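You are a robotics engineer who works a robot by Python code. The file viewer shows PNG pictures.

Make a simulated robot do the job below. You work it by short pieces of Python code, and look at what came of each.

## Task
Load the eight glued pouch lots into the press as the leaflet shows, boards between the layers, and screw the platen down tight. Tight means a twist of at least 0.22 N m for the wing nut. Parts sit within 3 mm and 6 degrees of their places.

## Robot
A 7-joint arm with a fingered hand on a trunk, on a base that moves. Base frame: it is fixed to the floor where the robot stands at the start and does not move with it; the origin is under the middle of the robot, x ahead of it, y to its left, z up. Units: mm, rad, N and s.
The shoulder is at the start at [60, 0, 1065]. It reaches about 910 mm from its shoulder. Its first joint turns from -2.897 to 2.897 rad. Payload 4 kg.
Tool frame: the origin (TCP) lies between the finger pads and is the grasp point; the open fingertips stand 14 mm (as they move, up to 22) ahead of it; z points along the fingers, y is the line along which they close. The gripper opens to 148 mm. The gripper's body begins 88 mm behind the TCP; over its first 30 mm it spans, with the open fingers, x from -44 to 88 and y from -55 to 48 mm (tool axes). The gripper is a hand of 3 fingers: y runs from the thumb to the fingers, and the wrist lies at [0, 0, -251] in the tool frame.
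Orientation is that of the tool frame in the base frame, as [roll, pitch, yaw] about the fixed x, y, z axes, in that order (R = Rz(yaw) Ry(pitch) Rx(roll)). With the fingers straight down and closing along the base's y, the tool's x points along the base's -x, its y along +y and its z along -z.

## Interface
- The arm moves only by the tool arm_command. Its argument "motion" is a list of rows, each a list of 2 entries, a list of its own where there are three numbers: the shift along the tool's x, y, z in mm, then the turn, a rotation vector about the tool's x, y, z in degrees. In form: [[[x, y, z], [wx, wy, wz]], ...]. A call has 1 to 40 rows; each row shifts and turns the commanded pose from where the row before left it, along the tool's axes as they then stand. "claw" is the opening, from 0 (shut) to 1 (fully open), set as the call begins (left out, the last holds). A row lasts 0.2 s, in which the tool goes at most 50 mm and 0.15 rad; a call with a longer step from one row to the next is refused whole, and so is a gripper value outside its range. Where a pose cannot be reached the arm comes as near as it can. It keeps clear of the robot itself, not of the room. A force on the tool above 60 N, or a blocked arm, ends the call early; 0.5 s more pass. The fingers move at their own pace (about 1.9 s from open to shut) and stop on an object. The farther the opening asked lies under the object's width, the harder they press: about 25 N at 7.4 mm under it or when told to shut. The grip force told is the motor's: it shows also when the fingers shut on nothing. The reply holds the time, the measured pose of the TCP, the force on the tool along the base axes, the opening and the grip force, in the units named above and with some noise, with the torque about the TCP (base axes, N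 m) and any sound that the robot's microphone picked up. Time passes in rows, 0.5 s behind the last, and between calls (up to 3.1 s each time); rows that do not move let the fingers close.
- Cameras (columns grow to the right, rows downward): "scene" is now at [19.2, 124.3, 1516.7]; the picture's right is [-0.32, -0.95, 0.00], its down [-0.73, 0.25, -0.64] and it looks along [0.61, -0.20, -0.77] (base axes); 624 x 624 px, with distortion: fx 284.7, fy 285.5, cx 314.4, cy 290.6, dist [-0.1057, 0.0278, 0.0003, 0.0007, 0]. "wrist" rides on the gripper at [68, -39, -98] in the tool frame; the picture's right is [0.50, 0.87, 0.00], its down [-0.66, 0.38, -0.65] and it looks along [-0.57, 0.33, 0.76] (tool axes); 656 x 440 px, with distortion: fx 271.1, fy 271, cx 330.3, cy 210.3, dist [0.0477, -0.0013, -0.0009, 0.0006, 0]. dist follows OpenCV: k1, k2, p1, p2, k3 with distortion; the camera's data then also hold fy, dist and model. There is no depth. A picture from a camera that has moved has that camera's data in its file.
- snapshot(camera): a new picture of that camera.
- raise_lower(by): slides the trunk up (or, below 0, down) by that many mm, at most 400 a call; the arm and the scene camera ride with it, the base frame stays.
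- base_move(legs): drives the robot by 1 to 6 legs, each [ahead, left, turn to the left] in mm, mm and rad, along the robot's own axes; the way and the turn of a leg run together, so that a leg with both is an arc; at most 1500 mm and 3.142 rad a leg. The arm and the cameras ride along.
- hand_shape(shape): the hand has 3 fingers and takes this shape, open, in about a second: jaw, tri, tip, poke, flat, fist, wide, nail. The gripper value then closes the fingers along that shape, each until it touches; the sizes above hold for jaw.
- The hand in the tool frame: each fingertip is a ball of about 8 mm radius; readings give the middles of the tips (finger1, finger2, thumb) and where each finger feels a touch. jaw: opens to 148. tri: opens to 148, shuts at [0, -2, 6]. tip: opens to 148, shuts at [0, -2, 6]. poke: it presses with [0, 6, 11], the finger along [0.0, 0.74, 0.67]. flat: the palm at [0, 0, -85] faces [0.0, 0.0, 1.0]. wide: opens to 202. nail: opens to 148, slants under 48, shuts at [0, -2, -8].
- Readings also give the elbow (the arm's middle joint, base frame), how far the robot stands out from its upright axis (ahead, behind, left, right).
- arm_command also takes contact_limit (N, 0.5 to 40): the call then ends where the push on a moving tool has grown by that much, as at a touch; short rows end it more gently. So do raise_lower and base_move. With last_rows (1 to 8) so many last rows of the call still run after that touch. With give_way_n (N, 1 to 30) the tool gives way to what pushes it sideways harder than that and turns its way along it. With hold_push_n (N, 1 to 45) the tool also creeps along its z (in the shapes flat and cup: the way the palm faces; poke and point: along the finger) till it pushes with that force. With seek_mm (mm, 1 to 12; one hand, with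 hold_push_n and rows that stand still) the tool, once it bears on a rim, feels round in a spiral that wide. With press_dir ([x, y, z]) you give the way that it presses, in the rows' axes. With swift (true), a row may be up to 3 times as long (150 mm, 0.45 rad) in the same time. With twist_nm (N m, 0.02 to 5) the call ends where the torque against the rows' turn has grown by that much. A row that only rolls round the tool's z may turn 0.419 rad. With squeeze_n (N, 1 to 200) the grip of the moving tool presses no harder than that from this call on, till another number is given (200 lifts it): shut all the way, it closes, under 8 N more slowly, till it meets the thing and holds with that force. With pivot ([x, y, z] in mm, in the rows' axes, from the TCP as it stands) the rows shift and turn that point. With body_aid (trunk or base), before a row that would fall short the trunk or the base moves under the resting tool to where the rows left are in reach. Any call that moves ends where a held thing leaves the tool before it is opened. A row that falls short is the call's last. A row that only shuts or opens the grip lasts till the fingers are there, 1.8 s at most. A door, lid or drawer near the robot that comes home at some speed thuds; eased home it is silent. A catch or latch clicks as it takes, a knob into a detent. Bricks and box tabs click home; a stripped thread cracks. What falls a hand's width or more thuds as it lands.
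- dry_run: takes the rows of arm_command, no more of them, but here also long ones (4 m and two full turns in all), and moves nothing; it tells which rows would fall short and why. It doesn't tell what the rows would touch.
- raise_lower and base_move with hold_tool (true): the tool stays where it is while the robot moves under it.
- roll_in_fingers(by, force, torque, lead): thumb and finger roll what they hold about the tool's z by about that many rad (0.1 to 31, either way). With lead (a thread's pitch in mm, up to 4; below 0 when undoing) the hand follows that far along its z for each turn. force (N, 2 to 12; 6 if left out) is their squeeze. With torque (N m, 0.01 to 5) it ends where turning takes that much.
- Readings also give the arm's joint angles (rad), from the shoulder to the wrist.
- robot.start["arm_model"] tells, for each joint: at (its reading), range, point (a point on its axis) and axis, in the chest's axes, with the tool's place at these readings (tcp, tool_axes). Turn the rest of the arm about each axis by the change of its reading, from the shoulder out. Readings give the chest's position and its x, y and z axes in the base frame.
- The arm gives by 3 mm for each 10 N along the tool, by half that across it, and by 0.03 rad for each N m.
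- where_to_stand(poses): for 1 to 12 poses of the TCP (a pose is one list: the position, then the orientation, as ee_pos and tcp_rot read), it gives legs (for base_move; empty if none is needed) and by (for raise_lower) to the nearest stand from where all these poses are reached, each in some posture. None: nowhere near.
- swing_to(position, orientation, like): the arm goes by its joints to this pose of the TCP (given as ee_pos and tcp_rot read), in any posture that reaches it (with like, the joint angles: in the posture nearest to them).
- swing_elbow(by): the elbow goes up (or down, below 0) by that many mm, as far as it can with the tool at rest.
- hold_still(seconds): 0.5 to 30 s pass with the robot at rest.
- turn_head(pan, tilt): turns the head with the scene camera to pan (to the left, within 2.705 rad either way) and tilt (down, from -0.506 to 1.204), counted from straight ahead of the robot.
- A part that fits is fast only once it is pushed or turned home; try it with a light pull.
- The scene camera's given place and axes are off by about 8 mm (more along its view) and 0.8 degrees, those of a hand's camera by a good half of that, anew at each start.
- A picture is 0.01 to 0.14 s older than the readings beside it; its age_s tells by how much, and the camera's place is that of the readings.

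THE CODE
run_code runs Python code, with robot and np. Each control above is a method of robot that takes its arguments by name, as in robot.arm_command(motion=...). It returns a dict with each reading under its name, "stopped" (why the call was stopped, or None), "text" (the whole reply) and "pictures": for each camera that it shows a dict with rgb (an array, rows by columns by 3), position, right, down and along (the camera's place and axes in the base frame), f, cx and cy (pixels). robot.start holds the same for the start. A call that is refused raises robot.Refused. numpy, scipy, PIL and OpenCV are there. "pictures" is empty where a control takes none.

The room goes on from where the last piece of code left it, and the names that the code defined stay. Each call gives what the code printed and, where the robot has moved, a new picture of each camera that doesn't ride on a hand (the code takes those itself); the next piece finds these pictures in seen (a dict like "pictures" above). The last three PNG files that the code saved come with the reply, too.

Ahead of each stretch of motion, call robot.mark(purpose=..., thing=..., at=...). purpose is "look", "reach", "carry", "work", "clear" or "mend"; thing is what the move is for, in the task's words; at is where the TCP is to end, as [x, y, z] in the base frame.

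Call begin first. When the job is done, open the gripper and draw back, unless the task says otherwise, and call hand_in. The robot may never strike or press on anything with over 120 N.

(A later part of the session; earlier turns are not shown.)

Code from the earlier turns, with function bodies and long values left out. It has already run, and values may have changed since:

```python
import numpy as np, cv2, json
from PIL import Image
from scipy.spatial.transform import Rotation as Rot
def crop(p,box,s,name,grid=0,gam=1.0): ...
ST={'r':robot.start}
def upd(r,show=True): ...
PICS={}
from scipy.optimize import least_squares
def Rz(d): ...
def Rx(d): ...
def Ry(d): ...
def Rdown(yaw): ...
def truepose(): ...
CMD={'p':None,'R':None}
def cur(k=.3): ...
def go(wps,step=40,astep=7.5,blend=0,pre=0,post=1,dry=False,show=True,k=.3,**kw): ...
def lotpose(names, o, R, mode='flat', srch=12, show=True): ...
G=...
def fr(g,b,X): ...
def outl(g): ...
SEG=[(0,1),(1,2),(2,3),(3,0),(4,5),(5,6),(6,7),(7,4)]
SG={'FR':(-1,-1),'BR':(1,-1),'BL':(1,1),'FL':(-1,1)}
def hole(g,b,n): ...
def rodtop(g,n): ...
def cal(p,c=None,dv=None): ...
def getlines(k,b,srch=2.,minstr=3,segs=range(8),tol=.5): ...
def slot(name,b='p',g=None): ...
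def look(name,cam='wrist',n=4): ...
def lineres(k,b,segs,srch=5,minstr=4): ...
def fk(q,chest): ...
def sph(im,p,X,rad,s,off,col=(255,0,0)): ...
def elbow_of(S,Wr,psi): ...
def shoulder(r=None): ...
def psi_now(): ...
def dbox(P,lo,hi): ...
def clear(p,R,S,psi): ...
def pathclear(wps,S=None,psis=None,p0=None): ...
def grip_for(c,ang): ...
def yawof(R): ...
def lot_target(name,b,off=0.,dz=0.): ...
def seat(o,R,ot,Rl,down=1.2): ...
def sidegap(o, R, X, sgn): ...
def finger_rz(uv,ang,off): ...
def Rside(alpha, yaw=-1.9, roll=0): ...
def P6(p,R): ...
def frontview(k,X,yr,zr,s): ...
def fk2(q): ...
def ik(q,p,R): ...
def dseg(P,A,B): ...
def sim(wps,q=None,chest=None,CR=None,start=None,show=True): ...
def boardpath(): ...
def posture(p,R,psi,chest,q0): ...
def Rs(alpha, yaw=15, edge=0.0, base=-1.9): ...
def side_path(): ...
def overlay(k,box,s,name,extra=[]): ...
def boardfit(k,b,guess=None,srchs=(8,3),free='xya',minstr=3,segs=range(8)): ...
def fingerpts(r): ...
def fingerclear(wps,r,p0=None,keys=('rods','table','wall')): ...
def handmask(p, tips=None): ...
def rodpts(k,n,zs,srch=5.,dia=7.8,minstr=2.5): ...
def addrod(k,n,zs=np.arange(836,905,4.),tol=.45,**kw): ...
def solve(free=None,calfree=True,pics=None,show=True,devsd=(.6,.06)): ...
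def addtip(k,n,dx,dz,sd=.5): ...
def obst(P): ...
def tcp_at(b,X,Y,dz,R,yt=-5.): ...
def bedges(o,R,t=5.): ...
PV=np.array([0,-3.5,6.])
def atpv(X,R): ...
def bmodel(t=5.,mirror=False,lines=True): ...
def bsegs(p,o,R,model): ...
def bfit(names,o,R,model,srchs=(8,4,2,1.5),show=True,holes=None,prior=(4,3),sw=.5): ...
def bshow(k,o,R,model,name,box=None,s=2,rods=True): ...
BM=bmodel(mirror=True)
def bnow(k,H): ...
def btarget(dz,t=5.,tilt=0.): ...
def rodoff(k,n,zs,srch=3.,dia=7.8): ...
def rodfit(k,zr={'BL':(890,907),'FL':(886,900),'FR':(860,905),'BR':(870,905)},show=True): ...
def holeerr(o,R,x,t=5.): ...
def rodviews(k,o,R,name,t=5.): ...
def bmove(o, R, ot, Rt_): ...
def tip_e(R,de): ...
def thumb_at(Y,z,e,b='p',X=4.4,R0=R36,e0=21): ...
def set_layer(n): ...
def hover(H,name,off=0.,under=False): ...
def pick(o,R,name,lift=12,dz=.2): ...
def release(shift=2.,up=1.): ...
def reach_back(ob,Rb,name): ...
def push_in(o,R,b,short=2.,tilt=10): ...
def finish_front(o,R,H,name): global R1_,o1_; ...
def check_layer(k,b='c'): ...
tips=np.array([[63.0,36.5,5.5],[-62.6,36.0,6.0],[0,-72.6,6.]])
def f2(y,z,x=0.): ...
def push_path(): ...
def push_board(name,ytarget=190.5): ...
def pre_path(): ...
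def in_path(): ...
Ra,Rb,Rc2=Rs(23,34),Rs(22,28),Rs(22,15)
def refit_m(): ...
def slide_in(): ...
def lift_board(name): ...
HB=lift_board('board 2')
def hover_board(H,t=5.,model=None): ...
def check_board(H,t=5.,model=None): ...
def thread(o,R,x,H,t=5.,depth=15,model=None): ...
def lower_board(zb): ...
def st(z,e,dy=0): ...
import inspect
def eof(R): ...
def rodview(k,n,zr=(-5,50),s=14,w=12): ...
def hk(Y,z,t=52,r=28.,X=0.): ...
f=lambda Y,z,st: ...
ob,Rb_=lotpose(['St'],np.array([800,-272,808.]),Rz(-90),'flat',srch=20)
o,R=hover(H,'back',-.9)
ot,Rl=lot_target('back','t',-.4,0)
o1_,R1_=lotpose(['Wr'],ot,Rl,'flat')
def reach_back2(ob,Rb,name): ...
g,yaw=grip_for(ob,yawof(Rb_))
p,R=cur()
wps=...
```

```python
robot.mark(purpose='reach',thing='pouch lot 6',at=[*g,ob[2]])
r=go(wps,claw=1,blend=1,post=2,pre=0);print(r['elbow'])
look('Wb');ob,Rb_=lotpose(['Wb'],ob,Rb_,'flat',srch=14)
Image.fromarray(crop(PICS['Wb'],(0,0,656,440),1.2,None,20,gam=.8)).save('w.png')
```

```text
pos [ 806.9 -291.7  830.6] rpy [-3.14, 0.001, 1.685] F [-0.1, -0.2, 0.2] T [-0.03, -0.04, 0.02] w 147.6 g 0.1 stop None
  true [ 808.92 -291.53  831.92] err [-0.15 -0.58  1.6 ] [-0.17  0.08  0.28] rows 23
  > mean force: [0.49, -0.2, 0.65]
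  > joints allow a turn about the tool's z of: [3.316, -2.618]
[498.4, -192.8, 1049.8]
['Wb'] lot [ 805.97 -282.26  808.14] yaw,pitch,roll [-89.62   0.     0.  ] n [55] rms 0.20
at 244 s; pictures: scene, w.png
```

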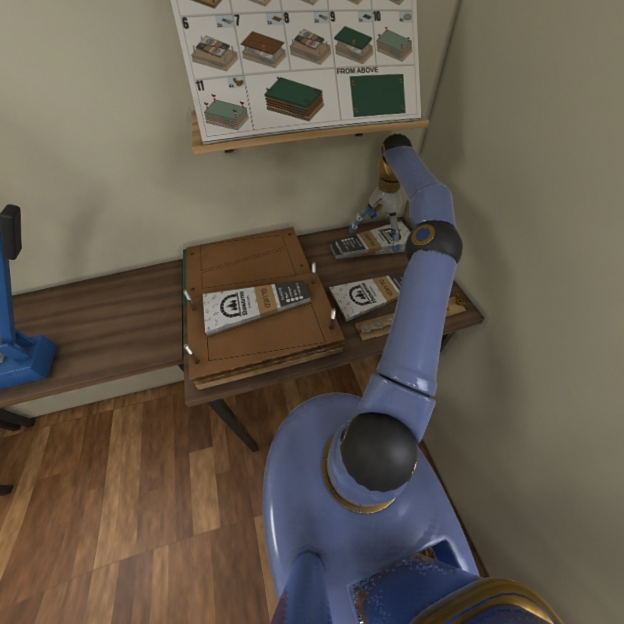

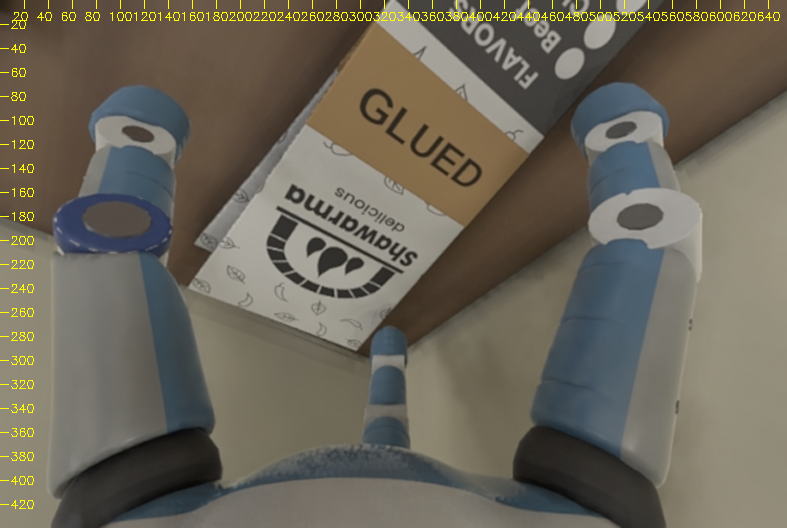

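```python
H=pick(ob,Rb_,'pouch lot 6',dz=.5);print(H[0])
o,R=hover(H,'front',15.5,under=True)
o1_,R1_=lotpose(['Wh'],o1_,R1_,'flat')
overlay('Wh',(0,0,656,440),1.3,'w.png')
```

```text
pos [ 820.2 -293.4  808.1] rpy [-3.14, 0.002, 1.685] F [-0.4, 0.8, 0.6] T [0.02, -0.02, 0.02] w 147.6 g 0.2 stop None
  true [ 821.06 -292.85  808.4 ] err [-0.4   0.37 -0.24] [-0.17  0.1   0.14] rows 4
  > joints allow a turn about the tool's z of: [3.316, -2.618]
pos [ 821.5 -291.9  809. ] rpy [3.14, -0.003, 1.683] F [-0.2, 0.5, 1.8] T [0.18, -0.1, -0.01] w 101.4 g 11.7 stop None
  tips [[44.4, 30.3, 6.2], [-44.8, 30.9, 5.8], [-0.6, -67.4, 5.4]]
  > mean force: [0.18, 0.39, 0.34]
  > touch: [[46.3, 25.1, 8.1], [-44.4, 25.3, 6.1], [-1.0, -62.1, 4.0]]
  > joints allow a turn about the tool's z of: [3.316, -2.618]
  > mean force: [-0.32, 0.13, -0.91]
  > touch: [[39.5, 24.2, 6.2], [-41.3, 24.1, 5.9], [-1.3, -62.9, 2.7]]
  > joints allow a turn about the tool's z of: [3.316, -2.618]
lifted [[39.6, 29.0, 6.0], [-40.3, 29.2, 6.2], [0.0, -67.3, 5.0]] 92.7
['Wl'] lot [ 801.33 -285.32  820.07] yaw,pitch,roll [-89.48  -0.09  -1.13] n [51] rms 0.39
[ 10.54 -17.6    1.2 ]
[ 680. -288.  823.] clear 47 ledge err 0.1 q [-1.86 -0.82 -2.02  1.49 -0.76  1.3  -0.2 ] elbow [ 364. -233. 1132.]
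[ 620. -240.  952.] clear 32 ledge err 0.0 q [-1.6  -0.53 -1.77  1.56 -0.53  1.48 -0.27] elbow [ 301. -171. 1201.]
[555.  97. 955.] clear 60 ledge err 0.0 q [-1.24 -0.24 -0.77  1.99 -0.19  1.31  0.45] elbow [ 267.  -56. 1248.]
[555. 112. 889.] clear 98 rods err 0.0 q [-1.25 -0.15 -0.82  2.14 -0.13  1.09  0.42] elbow [ 279.  -27. 1251.]
[555. 112. 864.] clear 83 rods err 0.0 q [-1.25 -0.1  -0.84  2.19 -0.1   1.01  0.39] elbow [ 284.  -14. 1252.]
pos [557.2 112.  865.3] rpy [3.126, 0.0, 1.646] F [0.4, 0.4, -0.6] T [0.01, -0.04, 0.03] w 91.4 g 12.1 stop None
  true [556.71 112.24 864.28] err [1.22 0.37 0.2 ] [0.18 0.18 0.25] rows 25
  > mean force: [0.23, -0.46, -1.9]
  > touch: [[38.4, 23.9, 5.6], [-41.4, 24.1, 5.4], [-0.7, -62.8, 2.0]]
  > joints allow a turn about the tool's z of: [2.618, -4.538]
['Wh'] lot [538.45 120.86 863.11] yaw,pitch,roll [-91.66   0.2   -0.14] n [50] rms 0.30
want [537.22 121.13 862.5 ] -91.96127461600045
5 [2.]
6 [-2.1 -5.7 -2.1 -6. ]
7 [-0.3  2.   0.2 -0.6 -0.5 -0.5 -0.6 -0.7 -0.7 -0.6  2.1 -0.1 -0.4 -0.3 -0.3 -0.3]
3 [2.7]
0 [6.9 6.8 7.1 7.3 7.2]
1 [ 6.4 -5.8]
['Wh'] lot [643.01 117.75 854.84] yaw,pitch,roll [88.2  0.   0. ] n [38] rms 0.45
at 254 s; pictures: scene, w.png
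```

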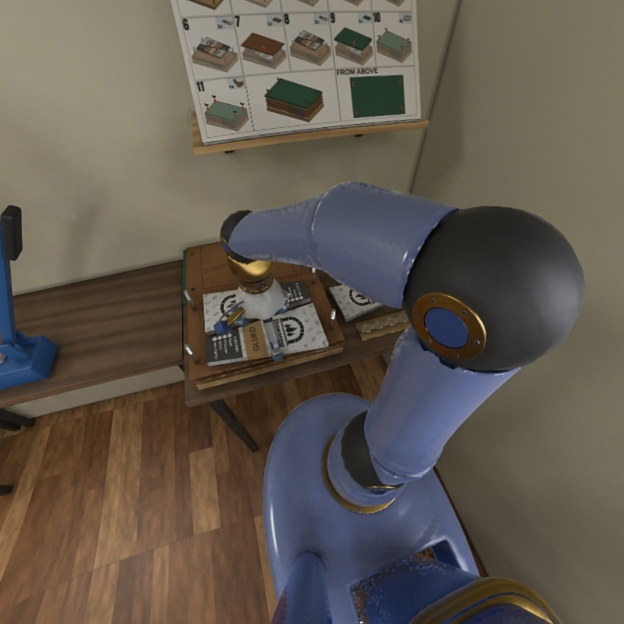

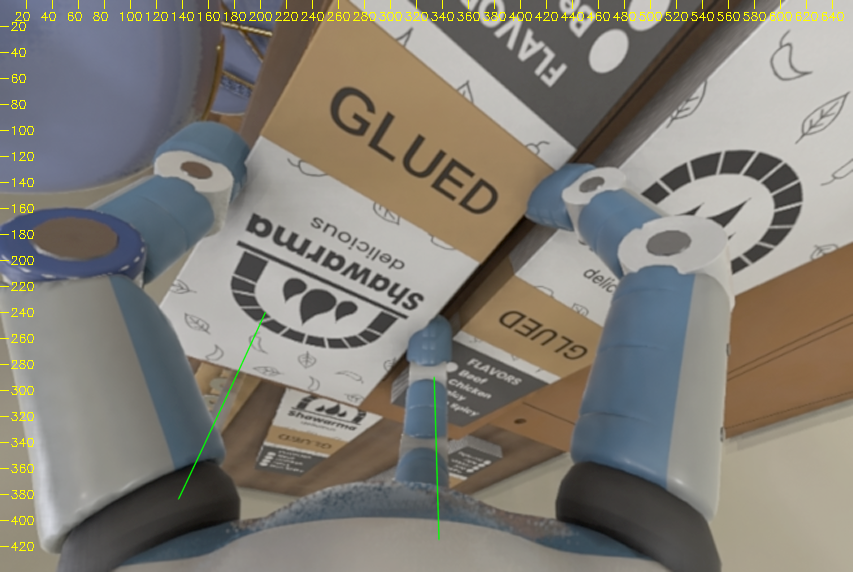

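```python
def push_in(o,R,b,short=2.,tilt=10,u=8.):
    pc,Rc_=cur(0);pm,Rm=truepose();th=np.array([0,-72.3,6.]);X=pm+Rm@th
    ot,Rl=lot_target('front',b);d=np.r_[(ot-o)[:2],0]
    L=np.array([u,-(41.55+.106*u+7.8),-4.0]);X1=o+R@L
    R2=Rc_@Rx(-tilt)
    if (R2@[0,1,0])[2]<(Rc_@[0,1,0])[2]: R2=Rc_@Rx(tilt)
    off=pc+Rc_@th-X;n=d/np.linalg.norm(d);f=lambda Y,RR:Y+off-RR@th
    Rh=Rc_@Rot.from_rotvec(Rot.from_matrix(Rc_.T@R2).as_rotvec()/2).as_matrix()
    return go([(f((X+X1)/2-1.5*n,Rh),Rh),(f(X1-1.5*n,R2),R2),(f(X1+d-short*n,R2),None,3.5)],k=0,post=2)
def finish_front(o,R,H,name,off=15.5):
    global o1_,R1_
    ot,Rl=lot_target('front','t',off,0);seat(o,R,ot,Rl,down=-.3)
    robot.mark(purpose='work',thing=name+' onto its outline',at=[570,112,G['tz']+30])
    release(2.,1.)
    look('Wr');o,R=lotpose(['Wr'],ot,Rl,'flat');o1_,R1_=lotpose(['Wr'],o1_,R1_,'flat');lineres('Wr','c',[7])
    push_in(o,R,'t',short=1.)
    look('Wp');o,R=lotpose(['Wp'],*lot_target('front','t'),'flat');o1_,R1_=lotpose(['Wp'],o1_,R1_,'flat');lineres('Wp','c',[5],srch=4);print(slot('front','t'),slot('back','t'))
    return o,R
o2_,R2_=finish_front(o,R,H,'pouch lot 6')
overlay('Wp',(0,0,656,440),1.3,'w.png')
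```

```text
pos [554.9 112.9 858.1] rpy [3.125, 0.002, 1.636] F [0.2, 0.3, -1.1] T [-0.02, 0.0, 0.0] w 91.4 g 12.1 stop None
  true [554.84 112.16 856.75] err [ 0.63  0.12 -0.02] [0.19 0.07 0.06] rows 6
  > mean force: [0.08, 0.08, -1.5]
  > touch: [[39.4, 23.6, 6.5], [-41.6, 23.9, 6.1], [-0.7, -63.8, 2.2]]
  > joints allow a turn about the tool's z of: [2.618, -4.538]
pos [552.9 113.1 859.2] rpy [3.125, 0.002, 1.636] F [0.3, 0.2, -0.1] T [0.0, 0.03, 0.01] w 128.1 g 0.0 stop None
  true [551.22 112.54 857.9 ] err [-0.99  0.63  0.17] [0.22 0.23 0.11] rows 5
  > mean force: [0.35, 0.27, 0.2]
  > joints allow a turn about the tool's z of: [2.618, -4.538]
[[62.7, 36.3, 6.2], [-62.3, 35.4, 6.2], [-0.4, -72.1, 6.3]]
['Wr'] lot [534.24 121.02 855.6 ] yaw,pitch,roll [-92.24   0.     0.  ] n [50] rms 0.23
['Wr'] lot [641.73 118.11 855.65] yaw,pitch,roll [88.19  0.    0.  ] n [41] rms 0.23
7 [0.9 0.9 0.8 0.8 0.9 0.8 0.7 0.8 0.7 0.7 0.8 0.6 0.6]
pos [572.1 118.6 871.1] rpy [2.946, 0.004, 1.638] F [-0.5, -0.5, 0.1] T [0.02, -0.02, 0.0] w 128.1 g 0.1 stop None
  true [572.61 120.07 871.34] err [0.73 1.34 0.36] [ 0.04 -0.14  0.02] rows 10
  > mean force: [-0.57, -0.23, 0.16]
  > touch: [-, -, [-1.8, -64.3, 8.3]]
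  > joints allow a turn about the tool's z of: [2.443, -4.538]
['Wp'] lot [554.01 122.06 855.75] yaw,pitch,roll [-92.   0.   0.] n [50] rms 0.23
['Wp'] lot [643.66 118.94 855.86] yaw,pitch,roll [88.11  0.    0.  ] n [44] rms 0.40
5 [ 0.9  0.3 -0.1 -0.3 -0.5]
(array([552.71, 120.6 ]), -91.96127461600048) (array([644.52, 117.46]), 88.03872538399952)
at 260 s; pictures: scene, w.png
```

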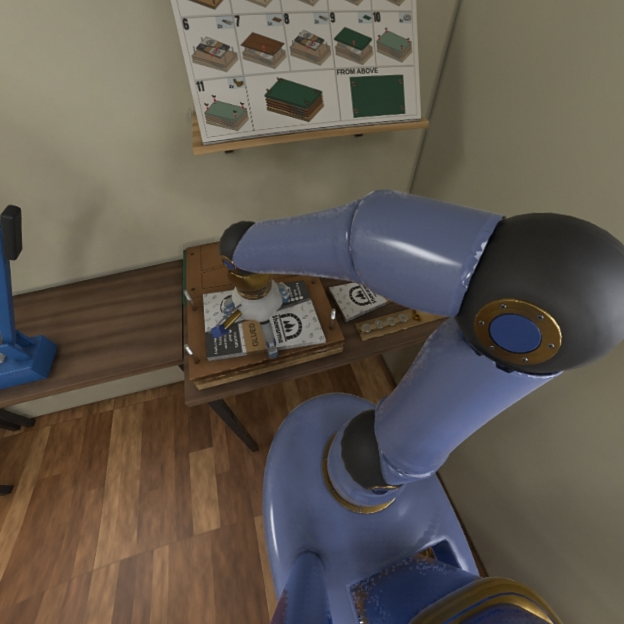

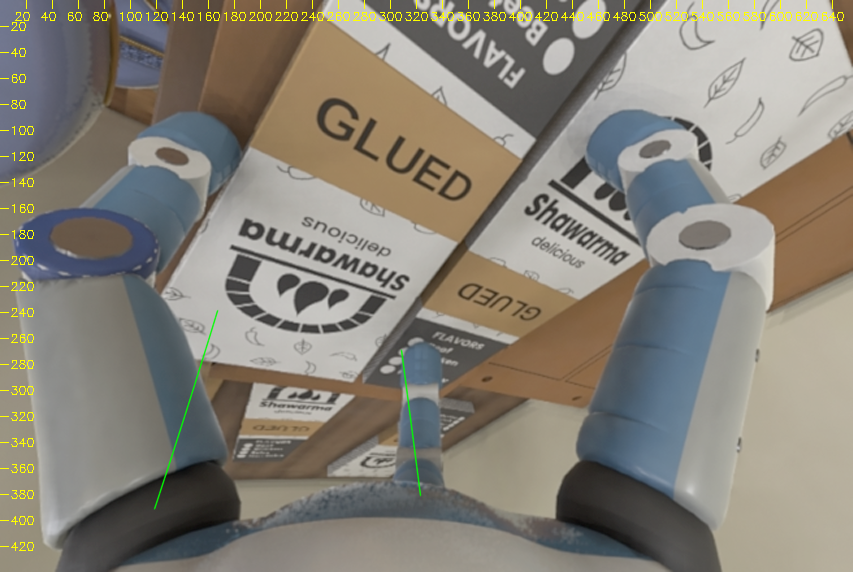

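```python
robot.mark(purpose='clear',thing='pouch lot 6',at=[600,105,950])
p,R=cur()
wps=[(p+[-4,0,14],None,9),([600,105,950],Ry(-15)@Rdown(-10))]
print(fingerclear(wps,72,keys=('rods',)))
r=go(wps,blend=1,post=2)
look('Wc',n=6);check_layer('Wc');look('St','scene',6)
o,R=bfit(['St'],[822,126,821],Rz(-2),BM,srchs=(10,5,3,2));om,Rm=bfit(['St','Wc'],o,R,BM,srchs=(5,3,2))
lotpose(['St'],o1_,R1_,'flat');lotpose(['St'],o2_,R2_,'flat')
bshow('Wc',om,Rm,BM,'w.png',s=1.3)
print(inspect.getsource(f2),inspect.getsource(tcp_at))
```

```text
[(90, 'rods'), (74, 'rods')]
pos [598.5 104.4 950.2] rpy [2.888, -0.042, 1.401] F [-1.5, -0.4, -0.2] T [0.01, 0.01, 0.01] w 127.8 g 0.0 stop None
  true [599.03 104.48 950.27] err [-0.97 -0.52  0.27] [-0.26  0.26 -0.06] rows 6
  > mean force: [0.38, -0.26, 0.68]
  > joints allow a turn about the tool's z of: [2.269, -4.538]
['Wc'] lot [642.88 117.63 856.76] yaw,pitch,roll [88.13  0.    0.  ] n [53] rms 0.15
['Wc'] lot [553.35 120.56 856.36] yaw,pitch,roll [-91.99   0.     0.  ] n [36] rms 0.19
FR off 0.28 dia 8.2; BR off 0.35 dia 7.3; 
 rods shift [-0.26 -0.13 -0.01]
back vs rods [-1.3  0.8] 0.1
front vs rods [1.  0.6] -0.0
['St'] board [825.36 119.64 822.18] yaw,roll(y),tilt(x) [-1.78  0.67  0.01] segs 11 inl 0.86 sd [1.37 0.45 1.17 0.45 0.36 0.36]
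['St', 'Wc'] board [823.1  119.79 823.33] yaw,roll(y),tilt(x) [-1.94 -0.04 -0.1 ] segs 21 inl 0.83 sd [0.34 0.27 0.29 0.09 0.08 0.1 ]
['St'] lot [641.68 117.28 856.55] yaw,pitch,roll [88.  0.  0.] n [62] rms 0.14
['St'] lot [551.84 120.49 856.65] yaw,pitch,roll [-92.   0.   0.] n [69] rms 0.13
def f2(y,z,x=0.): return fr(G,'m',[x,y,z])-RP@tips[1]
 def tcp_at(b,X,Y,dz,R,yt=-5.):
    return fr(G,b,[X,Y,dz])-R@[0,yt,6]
at 261 s; pictures: scene, w.png
```

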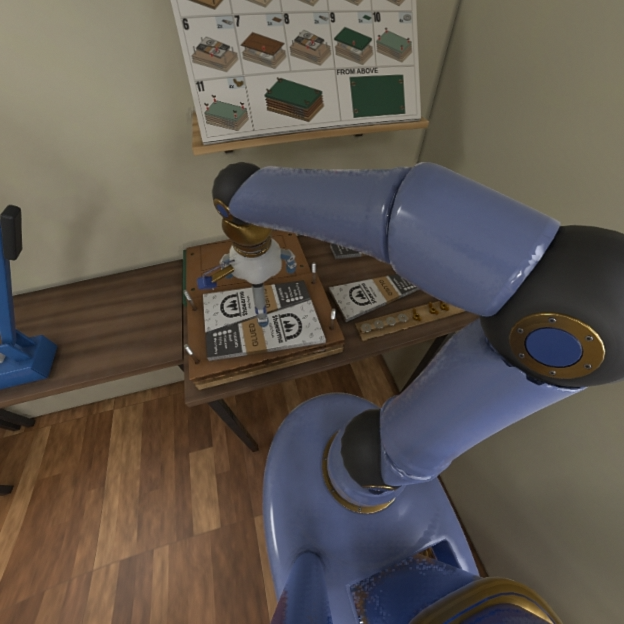

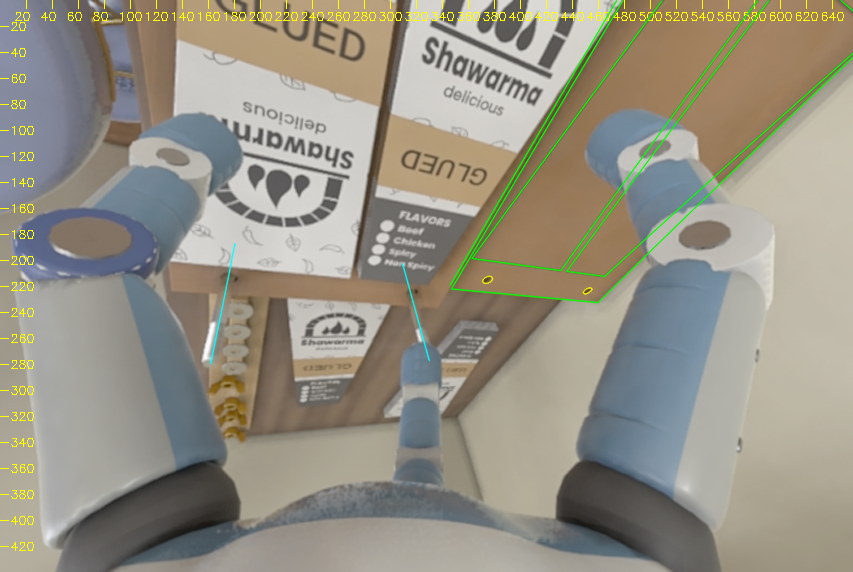

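```python
G['mx'],G['my'],G['mz'],G['ma']=823.1,119.8,822.8,-1.94
print(tips)
sim(push_path()+[(f2(-164.4-5+71,4.4),None)]);print(fingerclear(push_path()+[(f2(-164.4-5+71,4.4),None)],72))
```

```text
[[ 63.   36.5   5.5]
 [-62.6  36.    6. ]
 [  0.  -72.6   6. ]]
[680.  70. 965.] clear 73 ledge err 0.2 q [-1.04 -0.11 -0.77  1.94 -0.21  0.92  1.04] elbow [ 277.  -17. 1254.]
[810.  -8. 915.] clear 33 ledge err 0.0 q [-0.64  0.28 -0.83  1.86  0.66  0.57  0.53] elbow [ 371.   52. 1233.]
[845.  -2. 869.] clear 34 ledge err 0.0 q [-0.51  0.43 -0.71  1.8   0.85  0.52  0.4 ] elbow [ 418.   65. 1210.]
[845.   1. 860.] clear 58 ledge err 0.3 q [-0.5   0.44 -0.69  1.81  0.87  0.49  0.38] elbow [ 421.   65. 1209.]
[848.  80. 859.] clear 58 ledge err 0.2 q [-0.73  0.48 -0.76  1.79  0.78  0.46  0.62] elbow [ 412.  104. 1202.]
[(40, 'rods'), (31, 'rods'), (10, 'wall'), (10, 'wall'), (10, 'wall')]
at 261 s; pictures: none, as the robot has not moved
```

```python
push_board('board 3',ytarget=193)
```

```text
pos [846.6   0.8 858. ] rpy [2.909, -0.574, 0.525] F [-0.5, 0.8, 0.4] T [-0.03, -0.03, -0.03] w 127.8 g 0.1 stop None
  true [846.32   1.27 857.01] err [ 1.04  0.22 -2.57] [-0.1   0.27 -0.07] rows 15
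  > mean force: [0.28, 0.17, -0.45]
  > joints allow a turn about the tool's z of: [2.793, -4.887]
err [ 1.19 -0.01 -2.07]
Wq m {'x': 823.57, 'y': 121.51, 'z': 822.8, 'a': -2.05} segs [0, 1, 3, 6, 7] med 0.07
pos [847.   82.2 861.4] rpy [2.908, -0.57, 0.527] F [0.2, -0.4, 2.7] T [-0.18, 0.1, 0.0] w 127.6 g 0.1 stop None
  true [846.5   82.39 861.54] err [-0.56  0.17  0.19] [-0.13  0.27  0.11] rows 10
  > mean force: [0.01, -0.99, 3.19]
  > touch: [-, [-65.5, 31.7, 13.1], -]
  > joints allow a turn about the tool's z of: [2.618, -5.061]
Wq2 m {'x': 825.69, 'y': 190.77, 'z': 822.8, 'a': -2.38} segs [0, 1, 3, 6, 7] med 0.09
at 267 s; pictures: scene, a.png
```

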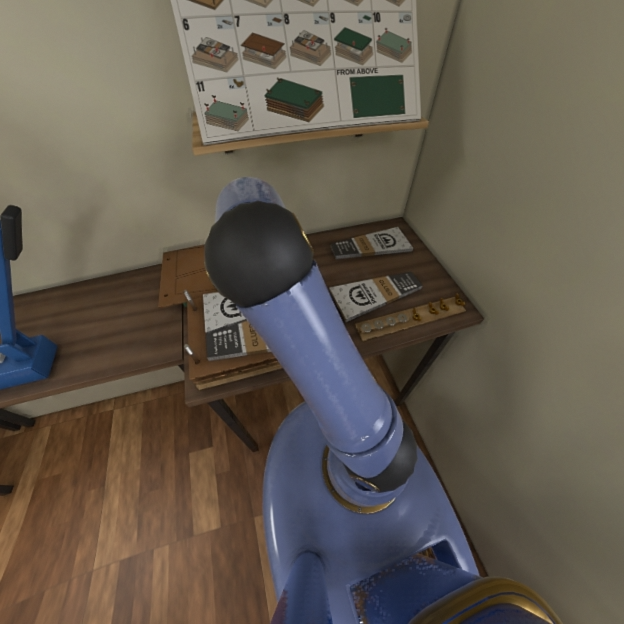

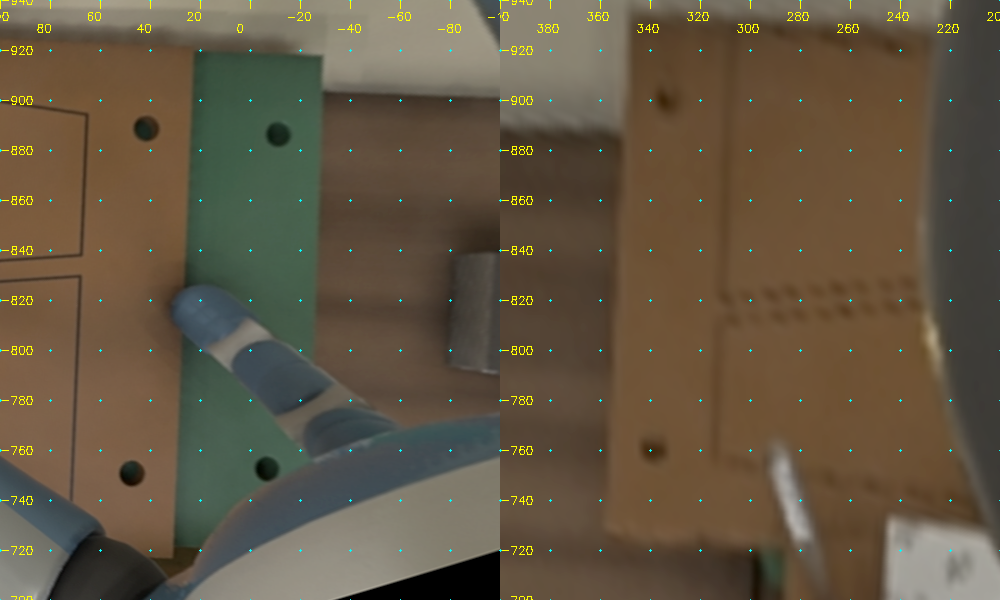

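```python
def prm(R):
    s_=least_squares(lambda x:Rot.from_matrix(Rs(*x)@R.T).as_rotvec(),[20,20,0]);return s_.x.round(2)
print(prm(Ra),prm(Rb),prm(Rc2))
Ra,Rb,Rc2=[Rs(27,prm(R_)[1],prm(R_)[2]) for R_ in(Ra,Rb,Rc2)]
p,R=cur()
wA=[(p+[-6,-8,14],None,12),([790,85,915],None),([740,110,945],Rs(62,55))]
q=sim(wA);print(fingerclear(wA,72))
wB=[([722,305,925],Rs(47,50)),([708,335,885],Rs(30,42))]+pre_path()+in_path()
sim(wB,q=q,chest=np.array(ST['r']['chest position'])+[6,192,0]);print(fingerclear(wB,26,p0=(np.array([746,302,945.]),Rs(62,55))))
print(ST['r']['robot x, y, heading'],prm(R))
```

```text
[23. 34. -0.] [22. 28. -0.] [22. 15. -0.]
[841.  74. 875.] clear 47 ledge err 0.1 q [-0.77  0.45 -0.82  1.79  0.75  0.5   0.64] elbow [ 402.  103. 1209.]
[790.  85. 915.] clear 42 ledge err 0.0 q [-1.06  0.28 -1.04  1.91  0.51  0.51  0.85] elbow [ 343.   86. 1235.]
[740. 110. 945.] clear 32 ledge err 0.3 q [-1.36  0.43 -1.21  1.7   0.03  0.96  0.88] elbow [ 326.  145. 1218.]
[(11, 'wall'), (17, 'wall'), (68, 'wall')]
[722. 305. 925.] clear 15 lever err 0.0 q [-1.69  0.58 -1.43  1.91 -0.12  0.76  1.19] elbow [ 282.  390. 1195.]
[708. 335. 885.] clear 41 lever err 0.0 q [-1.75  0.99 -1.41  1.92 -0.08  0.77  1.5 ] elbow [ 254.  485. 1095.]
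[706. 330. 860.] clear 51 lever err 0.0 q [-1.67  1.12 -1.36  1.84 -0.04  0.89  1.59] elbow [ 273.  505. 1057.]
[707. 322. 828.] clear 34 table err 0.2 q [-1.65  1.16 -1.31  1.87 -0.01  0.83  1.62] elbow [ 279.  512. 1042.]
[729. 318. 828.] clear 34 table err 0.3 q [-1.53  1.2  -1.29  1.72  0.01  0.95  1.63] elbow [ 318.  512. 1031.]
[835. 306. 828.] clear 18 lever err 0.0 q [-1.04  1.34 -1.23  1.02  0.07  1.37  1.65] elbow [467. 463. 981.]
[(35, 'rods'), (26, 'rods'), (36, 'rods'), (4, 'table'), (4, 'table'), (4, 'table')]
[196.9, 5.8, -0.006] [35.64 44.77 50.69]
at 267 s; pictures: none, as the robot has not moved
```

```python
wA=[(p+[-6,-8,14],None,12),([790,85,915],None),([735,100,942],Rs(55,60))]
q=sim(wA);sim(wB[:2],q=q,chest=np.array(ST['r']['chest position'])+[6,192,0])
robot.mark(purpose='clear',thing='board 3',at=[735,100,942])
go(wA[:1],post=0,show=False)
robot.mark(purpose='reach',thing='board 3',at=in_path()[-1][0].tolist())
r=go(wA[1:],blend=1,post=0,k=0,claw=.243,squeeze_n=200)
r=upd(robot.base_move(legs=[[6,192,0.004]]));CMD['p']=None;print(r['robot x, y, heading'],r['elbow'],r['fingertips'])
wB=[([722,305,925],Rs(47,50)),([708,335,885],Rs(30,42))]+pre_path()[:1]
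sim(wB+pre_path()[1:]+in_path())
```

```text
[841.  74. 875.] clear 47 ledge err 0.1 q [-0.77  0.45 -0.82  1.79  0.75  0.5   0.64] elbow [ 402.  103. 1209.]
[790.  85. 915.] clear 42 ledge err 0.0 q [-1.06  0.28 -1.04  1.91  0.51  0.51  0.85] elbow [ 343.   86. 1235.]
[735. 100. 942.] clear 48 ledge err 0.3 q [-1.56  0.39 -1.36  1.86 -0.09  0.78  0.9 ] elbow [ 299.  141. 1225.]
[722. 305. 925.] clear 34 lever err 0.0 q [-1.69  0.61 -1.45  1.91 -0.08  0.76  1.16] elbow [ 281.  395. 1191.]
[708. 335. 885.] clear 41 lever err 0.0 q [-1.75  1.02 -1.43  1.92 -0.04  0.77  1.46] elbow [ 253.  488. 1089.]
  > joints allow a turn about the tool's z of: [2.618, -5.061]
pos [734.8  98.5 942.5] rpy [2.528, -0.003, 1.015] F [0.3, 1.1, -0.1] T [-0.01, 0.01, -0.01] w 35.9 g 0.1 stop None
  true [734.39  99.42 942.69] err [-0.61 -0.58  0.69] [ 0.03 -0.24  0.05] rows 8
  > joints allow a turn about the tool's z of: [2.967, -4.189]
pos [741.5 295.4 941.7] rpy [2.528, -0.003, 1.017] F [0.7, -0.8, 0.4] T [0.01, -0.01, -0.01] w 35.8 g 0.1 stop None
[207.9, 198.9, -0.006] [302.5, 335.9, 1226.7] [[22.0, 11.3, 6.1], [-21.2, 13.2, 5.8], [-0.2, -26.0, 6.9]]
[722. 305. 925.] clear 34 lever err 0.0 q [-1.7   0.6  -1.47  1.92 -0.08  0.76  1.15] elbow [ 281.  397. 1190.]
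[708. 335. 885.] clear 41 lever err 0.0 q [-1.75  1.02 -1.44  1.93 -0.04  0.76  1.46] elbow [ 252.  490. 1089.]
[706. 330. 860.] clear 51 lever err 0.0 q [-1.68  1.14 -1.38  1.85  0.    0.88  1.55] elbow [ 271.  510. 1050.]
[707. 322. 828.] clear 34 table err 0.2 q [-1.66  1.18 -1.34  1.88  0.03  0.82  1.59] elbow [ 277.  516. 1035.]
[729. 318. 828.] clear 34 table err 0.3 q [-1.53  1.22 -1.32  1.73  0.05  0.95  1.6 ] elbow [ 316.  517. 1024.]
[835. 306. 828.] clear 18 lever err 0.0 q [-1.04  1.35 -1.26  1.03  0.1   1.36  1.63] elbow [465. 468. 977.]
at 271 s; pictures: scene
```

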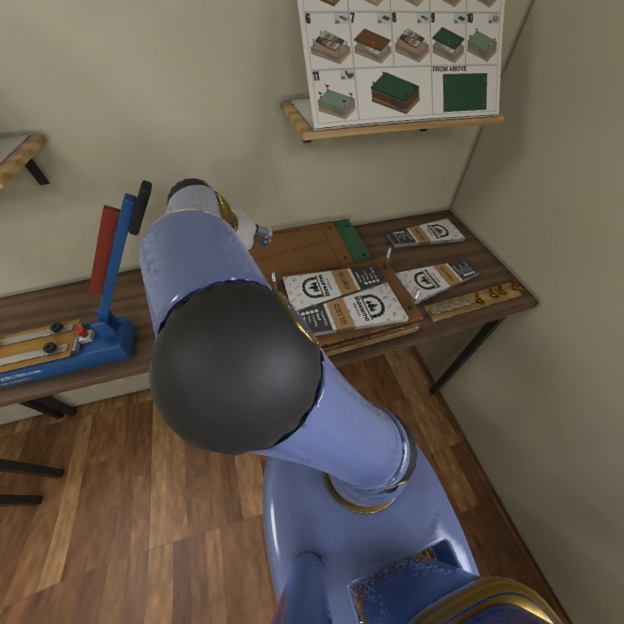

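```python
r=go(wB,blend=1,post=2,step=30);print(r['elbow'])
look('Wq',n=6);refit_m();print({k:G['m'+k] for k in 'xyza'})
bshow('Wq',fr(G,'m',[0,0,0]),Rz(G['ma']),BM,'w.png',s=1.4)
q=sim(pre_path()[1:]+in_path(),show=False)
X0=in_path()[-1][0]+Rc2@PV;dz=934-(G['mz']-2.5)
sim(pre_path()[1:]+in_path()+[atpv(X0+[-2,0,18],Rs(12,15)),atpv(X0+[-5,0,45],Rs(0,15,-3)),atpv(X0+[-10,-2,75],Rs(0,15,-10)),atpv(X0+[-16,-5,dz],Rs(0,15,-14.5))])
```

```text
pos [705.3 328.6 860.1] rpy [2.043, 0.003, 0.567] F [-0.3, 0.0, -0.1] T [0.0, 0.01, -0.01] w 35.8 g 0.1 stop None
  true [706.07 330.05 860.35] err [ 0.42 -0.37  0.37] [-0.1   0.23  0.34] rows 9
  > mean force: [-0.06, 0.2, -0.48]
  > joints allow a turn about the tool's z of: [2.269, -5.411]
[270.6, 509.9, 1051.0]
['Wq', 'Sq'] board [824.45 190.64 823.77] yaw,roll(y),tilt(x) [-2.72  0.27 -0.33] segs 25 inl 0.82 sd [0.15 0.25 0.08 0.04 0.08 0.06]
{'x': np.float64(824.4544994343903), 'y': np.float64(190.6445737266811), 'z': 822.8, 'a': np.float64(-2.718485782998603)}
[707. 323. 828.] clear 34 table err 0.2 q [-1.66  1.18 -1.34  1.89  0.03  0.82  1.59] elbow [ 276.  517. 1036.]
[729. 318. 828.] clear 34 table err 0.3 q [-1.54  1.22 -1.32  1.74  0.05  0.94  1.6 ] elbow [ 316.  518. 1025.]
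[834. 306. 828.] clear 18 lever err 0.0 q [-1.05  1.35 -1.26  1.05  0.1   1.35  1.63] elbow [465. 469. 979.]
[832. 308. 845.] clear 22 table err 0.3 q [-1.08  1.48 -1.34  1.   -0.01  1.42  1.69] elbow [460. 479. 938.]
[829. 309. 871.] clear 20 table err 0.2 q [-1.09  1.6  -1.42  0.98 -0.13  1.46  1.71] elbow [457. 481. 902.]
[824. 307. 900.] clear 25 table err 0.2 q [-1.12  1.62 -1.46  1.03 -0.2   1.44  1.67] elbow [449. 486. 897.]
[818. 304. 938.] clear 44 table err 0.2 q [-1.15  1.6  -1.5   1.11 -0.26  1.4   1.63] elbow [440. 492. 903.]
at 273 s; pictures: scene, w.png
```

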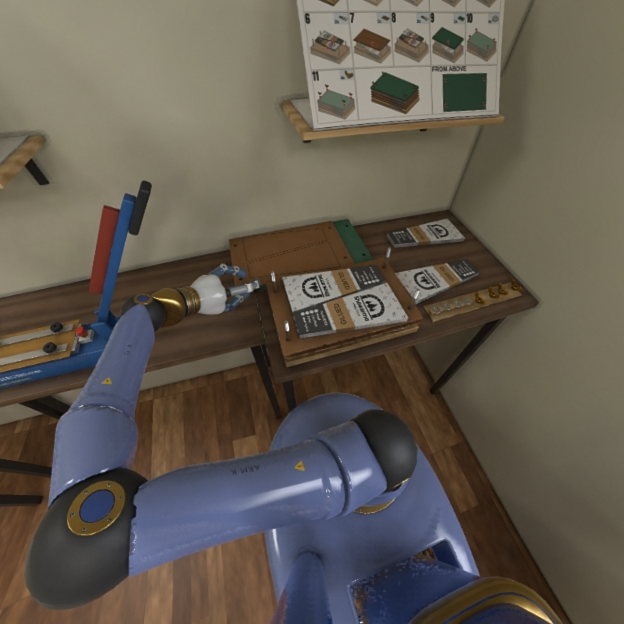

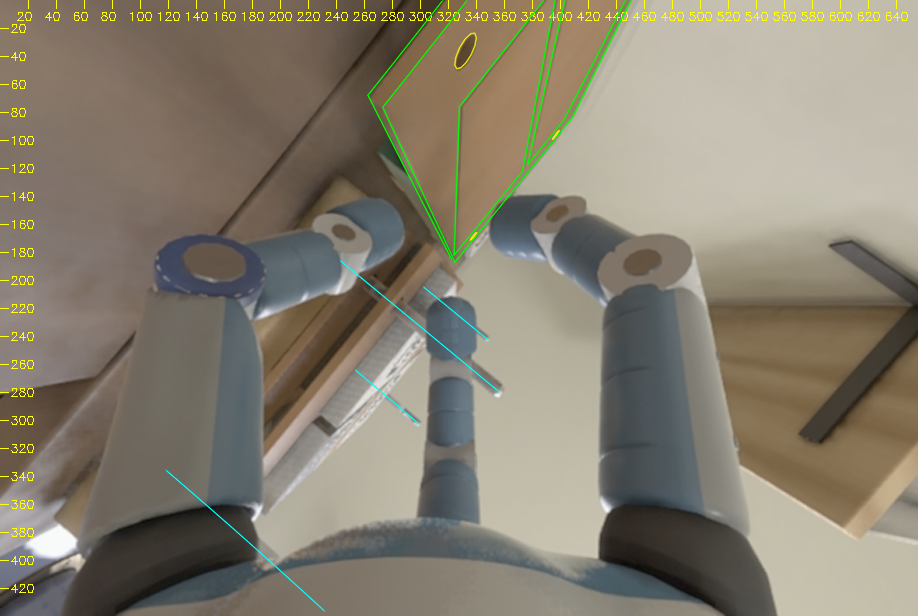

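```python
slide_in()
```

```text
> joints allow a turn about the tool's z of: [2.269, -5.411]
err [ 0.7  -0.27  0.53]
[729. 318. 828.] clear 34 table err 0.3 q [-1.54  1.22 -1.32  1.74  0.05  0.94  1.6 ] elbow [ 316.  518. 1025.]
[834. 306. 828.] clear 18 lever err 0.0 q [-1.05  1.35 -1.26  1.05  0.1   1.35  1.63] elbow [465. 470. 979.]
pos [833.6 303.8 827.6] rpy [2.043, -0.001, 0.225] F [0.2, 0.2, -0.4] T [0.0, 0.03, -0.02] w 35.8 g 0.1 stop None
  true [833.78 304.99 826.57] err [-0.33 -1.29 -1.54] [ 0.17 -0.16 -0.24] rows 9
  > mean force: [0.59, 0.16, 0.32]
  > joints allow a turn about the tool's z of: [1.745, -5.061]
[463.9, 463.8, 978.9]
tips [array([ 27.9, 110.4,  11.1]), array([-13.6,  98.2,  12.8]), array([  2.3, 120.1, -22.5])]
at 276 s; pictures: scene, a.png
```

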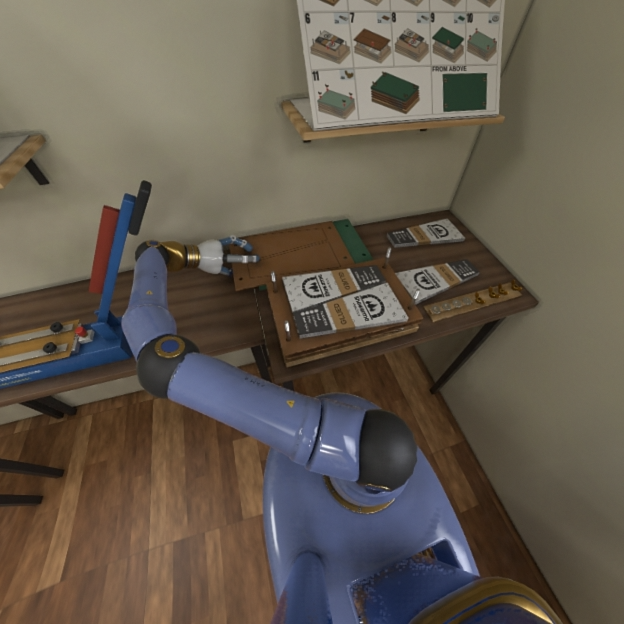

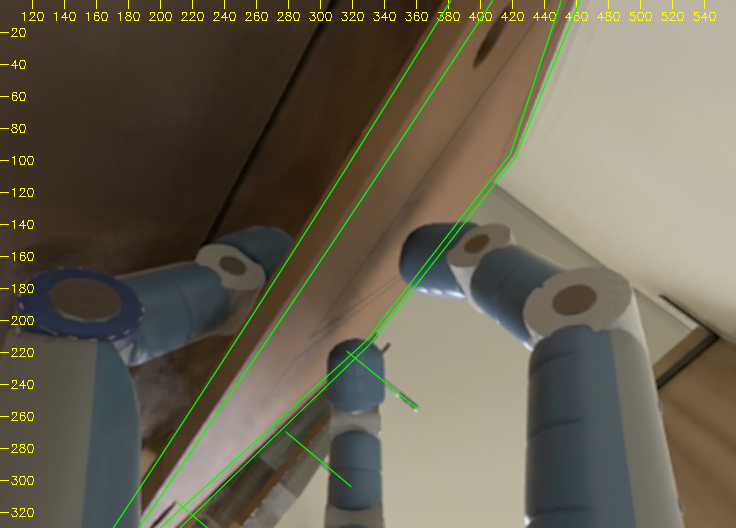

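```python
G['tz']=841.9
HB3=lift_board('board 3');print(HB[0],HB3[0]);print(HB3[1].round(3))
```

```text
pos [834.3 305.2 829.2] rpy [2.037, -0.004, 0.228] F [-0.2, -0.6, 2.8] T [-0.36, -0.09, -0.03] w 6.0 g 25.1 stop None
  tips [[5.8, 4.7, 6.0], [-5.3, 4.6, 5.4], [0.0, -15.2, 5.9]]
  > mean force: [0.04, 0.03, 1.08]
  > touch: [-, -, [0.0, -10.6, 3.3]]
  > joints allow a turn about the tool's z of: [1.745, -5.061]
[832. 308. 845.] clear 22 table err 0.3 q [-1.08  1.48 -1.33  1.   -0.02  1.42  1.69] elbow [460. 478. 938.]
[829. 309. 870.] clear 19 table err 0.3 q [-1.09  1.6  -1.41  0.98 -0.14  1.46  1.71] elbow [457. 481. 903.]
[824. 307. 900.] clear 25 table err 0.2 q [-1.12  1.62 -1.45  1.03 -0.21  1.44  1.68] elbow [450. 486. 897.]
[818. 304. 938.] clear 43 table err 0.2 q [-1.15  1.6  -1.49  1.11 -0.27  1.4   1.63] elbow [440. 492. 904.]
pos [817.6 301.7 937.7] rpy [1.325, 0.062, 0.221] F [0.4, 0.5, -3.0] T [0.34, 0.01, -0.02] w 6.9 g 25.5 stop None
  true [818.2  302.74 937.09] err [ 0.58 -1.41 -0.81] [ 0.03 -0.21  0.04] rows 19
  > mean force: [0.28, -0.24, -2.35]
  > touch: [[32.6, 11.6, -38.4], [-34.2, 10.8, -56.2], [0.9, -5.4, 4.1]]
  > joints allow a turn about the tool's z of: [1.745, -5.061]
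[[4.0, 4.2, 5.5], [-4.9, 3.5, 5.1], [-0.1, -10.5, 3.7]]
['Sl'] board [810.54 183.89 935.86] yaw,roll(y),tilt(x) [-1.2  -0.64 -0.12] segs 12 inl 0.92 sd [1.21 0.33 0.89 0.27 0.21 0.22]
['Wl'] board [812.23 184.95 937.4 ] yaw,roll(y),tilt(x) [-1.09 -0.69 -0.2 ] segs 11 inl 0.95 sd [0.06 0.12 0.07 0.03 0.04 0.05]
[-31.65 -29.15 109.82]
[-34.2  -29.65 111.1 ] [-31.65 -29.15 109.82]
[[ 0.97  0.24 -0.07]
 [ 0.01  0.25  0.97]
 [ 0.25 -0.94  0.24]]
at 282 s; pictures: scene, w.png
```

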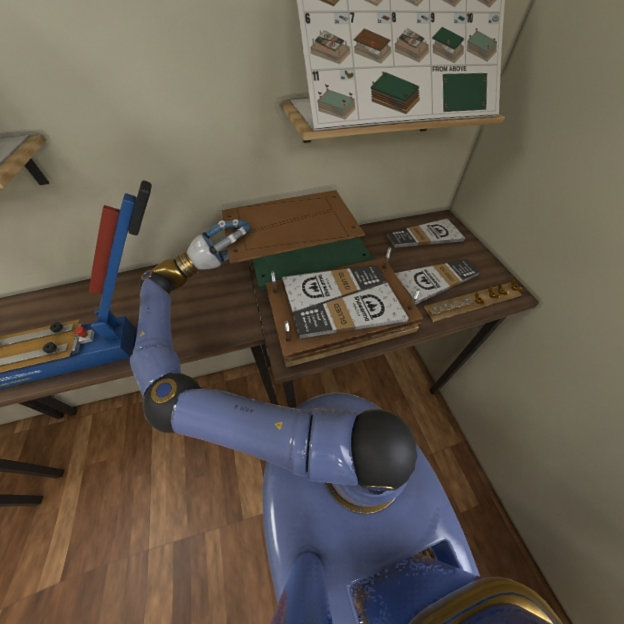

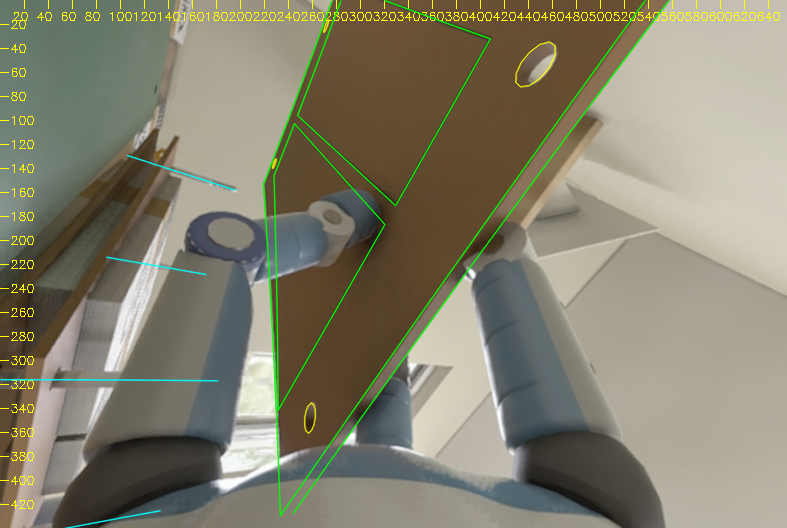

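```python
o,R,x=hover_board(HB3)
```

```text
[650. 303. 932.] clear 43 lever err 0.3 q [-1.67  1.57 -1.45  1.78 -0.26  1.28  1.7 ] elbow [273. 539. 913.]
[610. 280. 929.] clear 52 table err 0.2 q [-1.79  1.57 -1.44  1.95 -0.26  1.22  1.73] elbow [234. 537. 913.]
[606. 236. 925.] clear 42 rods err 0.0 q [-1.78  1.58 -1.43  2.08 -0.26  1.09  1.77] elbow [236. 537. 908.]
[606. 236. 923.] clear 42 rods err 0.0 q [-1.78  1.59 -1.42  2.08 -0.25  1.09  1.77] elbow [236. 537. 907.]
[(20, 'rods'), (26, 'rods'), (24, 'rods'), (23, 'rods')]
pos [606.3 235.  923.7] rpy [1.331, 0.072, 0.204] F [0.8, 0.1, -2.9] T [0.35, -0.02, -0.02] w 6.6 g 25.0 stop None
  true [604.76 234.7  922.06] err [-1.52 -1.54 -1.17] [-0.07 -0.01 -0.21] rows 16
  > mean force: [-0.23, -0.19, -2.89]
  > touch: [[33.3, 12.3, -38.6], [-34.2, 10.3, -56.5], [0.1, -6.7, 4.4]]
  > joints allow a turn about the tool's z of: [1.745, -5.585]
[233.6, 534.0, 904.3]
['Wh'] board [597.02 116.76 921.42] yaw,roll(y),tilt(x) [-2.   -0.02  0.18] segs 11 inl 0.93 sd [0.07 0.13 0.07 0.03 0.04 0.05]
FR off 2.05 dia 6.7; FL off 0.43 dia 7.2; 
 rods shift [-1.64 -0.35 -0.12]
{'FR': [0.3, -1.5, 4.8], 'BR': [0.3, -1.4, 4.8], 'BL': [-0.0, -1.3, 5.7], 'FL': [-0.1, -1.5, 5.7]}
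at 285 s; pictures: scene, a.png
```

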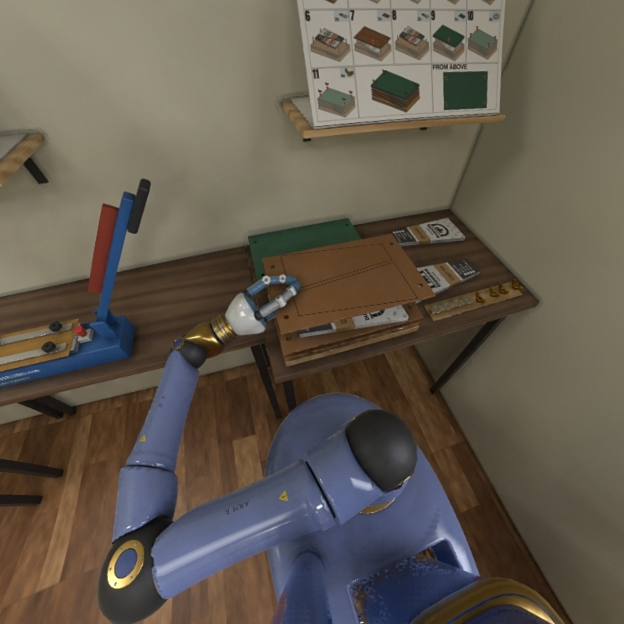

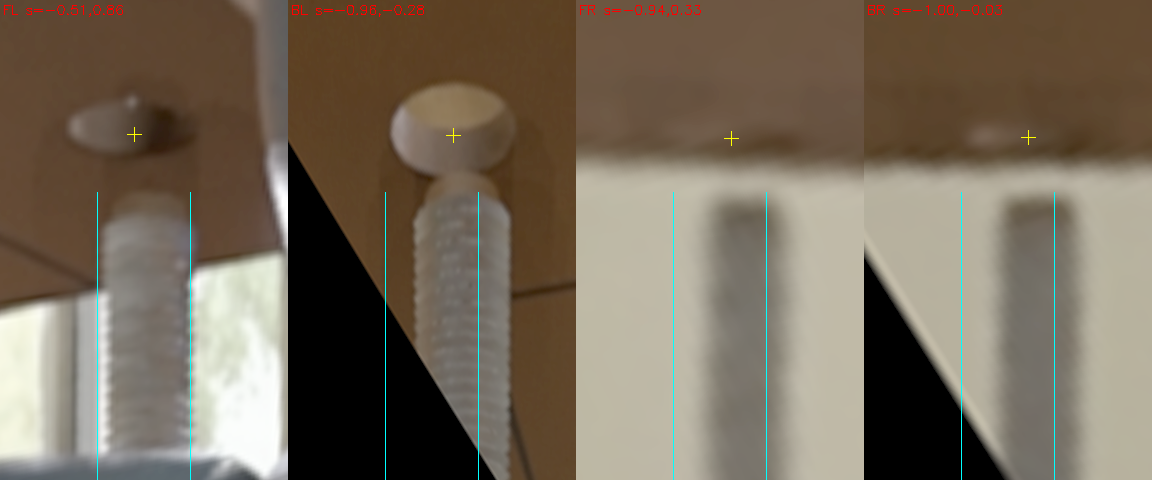

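```python
x=np.array([-2.56,-1.08,-0.05])
o,R=thread(o,R,x,HB3,depth=7.5)
p,Rt_=truepose();print(p+Rt_@PV,eof(Rt_))
rodviews('Wt',o,R,'a.png')
```

```text
pos [604.4 235.4 910.6] rpy [1.331, 0.072, 0.204] F [0.6, -0.1, -2.5] T [0.31, 0.01, 0.02] w 6.9 g 25.3 stop None
  true [603.92 236.69 909.86] err [-1.31 -0.43 -0.26] [ 0.04 -0.07 -0.21] rows 8
  > mean force: [0.04, -0.02, -2.88]
  > touch: [[32.9, 12.0, -38.8], [-34.2, 10.9, -56.1], [0.0, -7.1, 5.4]]
  > joints allow a turn about the tool's z of: [1.745, -5.76]
['Wt'] board [596.25 118.74 909.04] yaw,roll(y),tilt(x) [-1.95  0.02  0.2 ] segs 11 inl 0.93 sd [0.06 0.12 0.07 0.03 0.05 0.05]
[605.13 230.13 907.9 ] -14.241613704102262
at 287 s; pictures: scene, w.png, a.png
```

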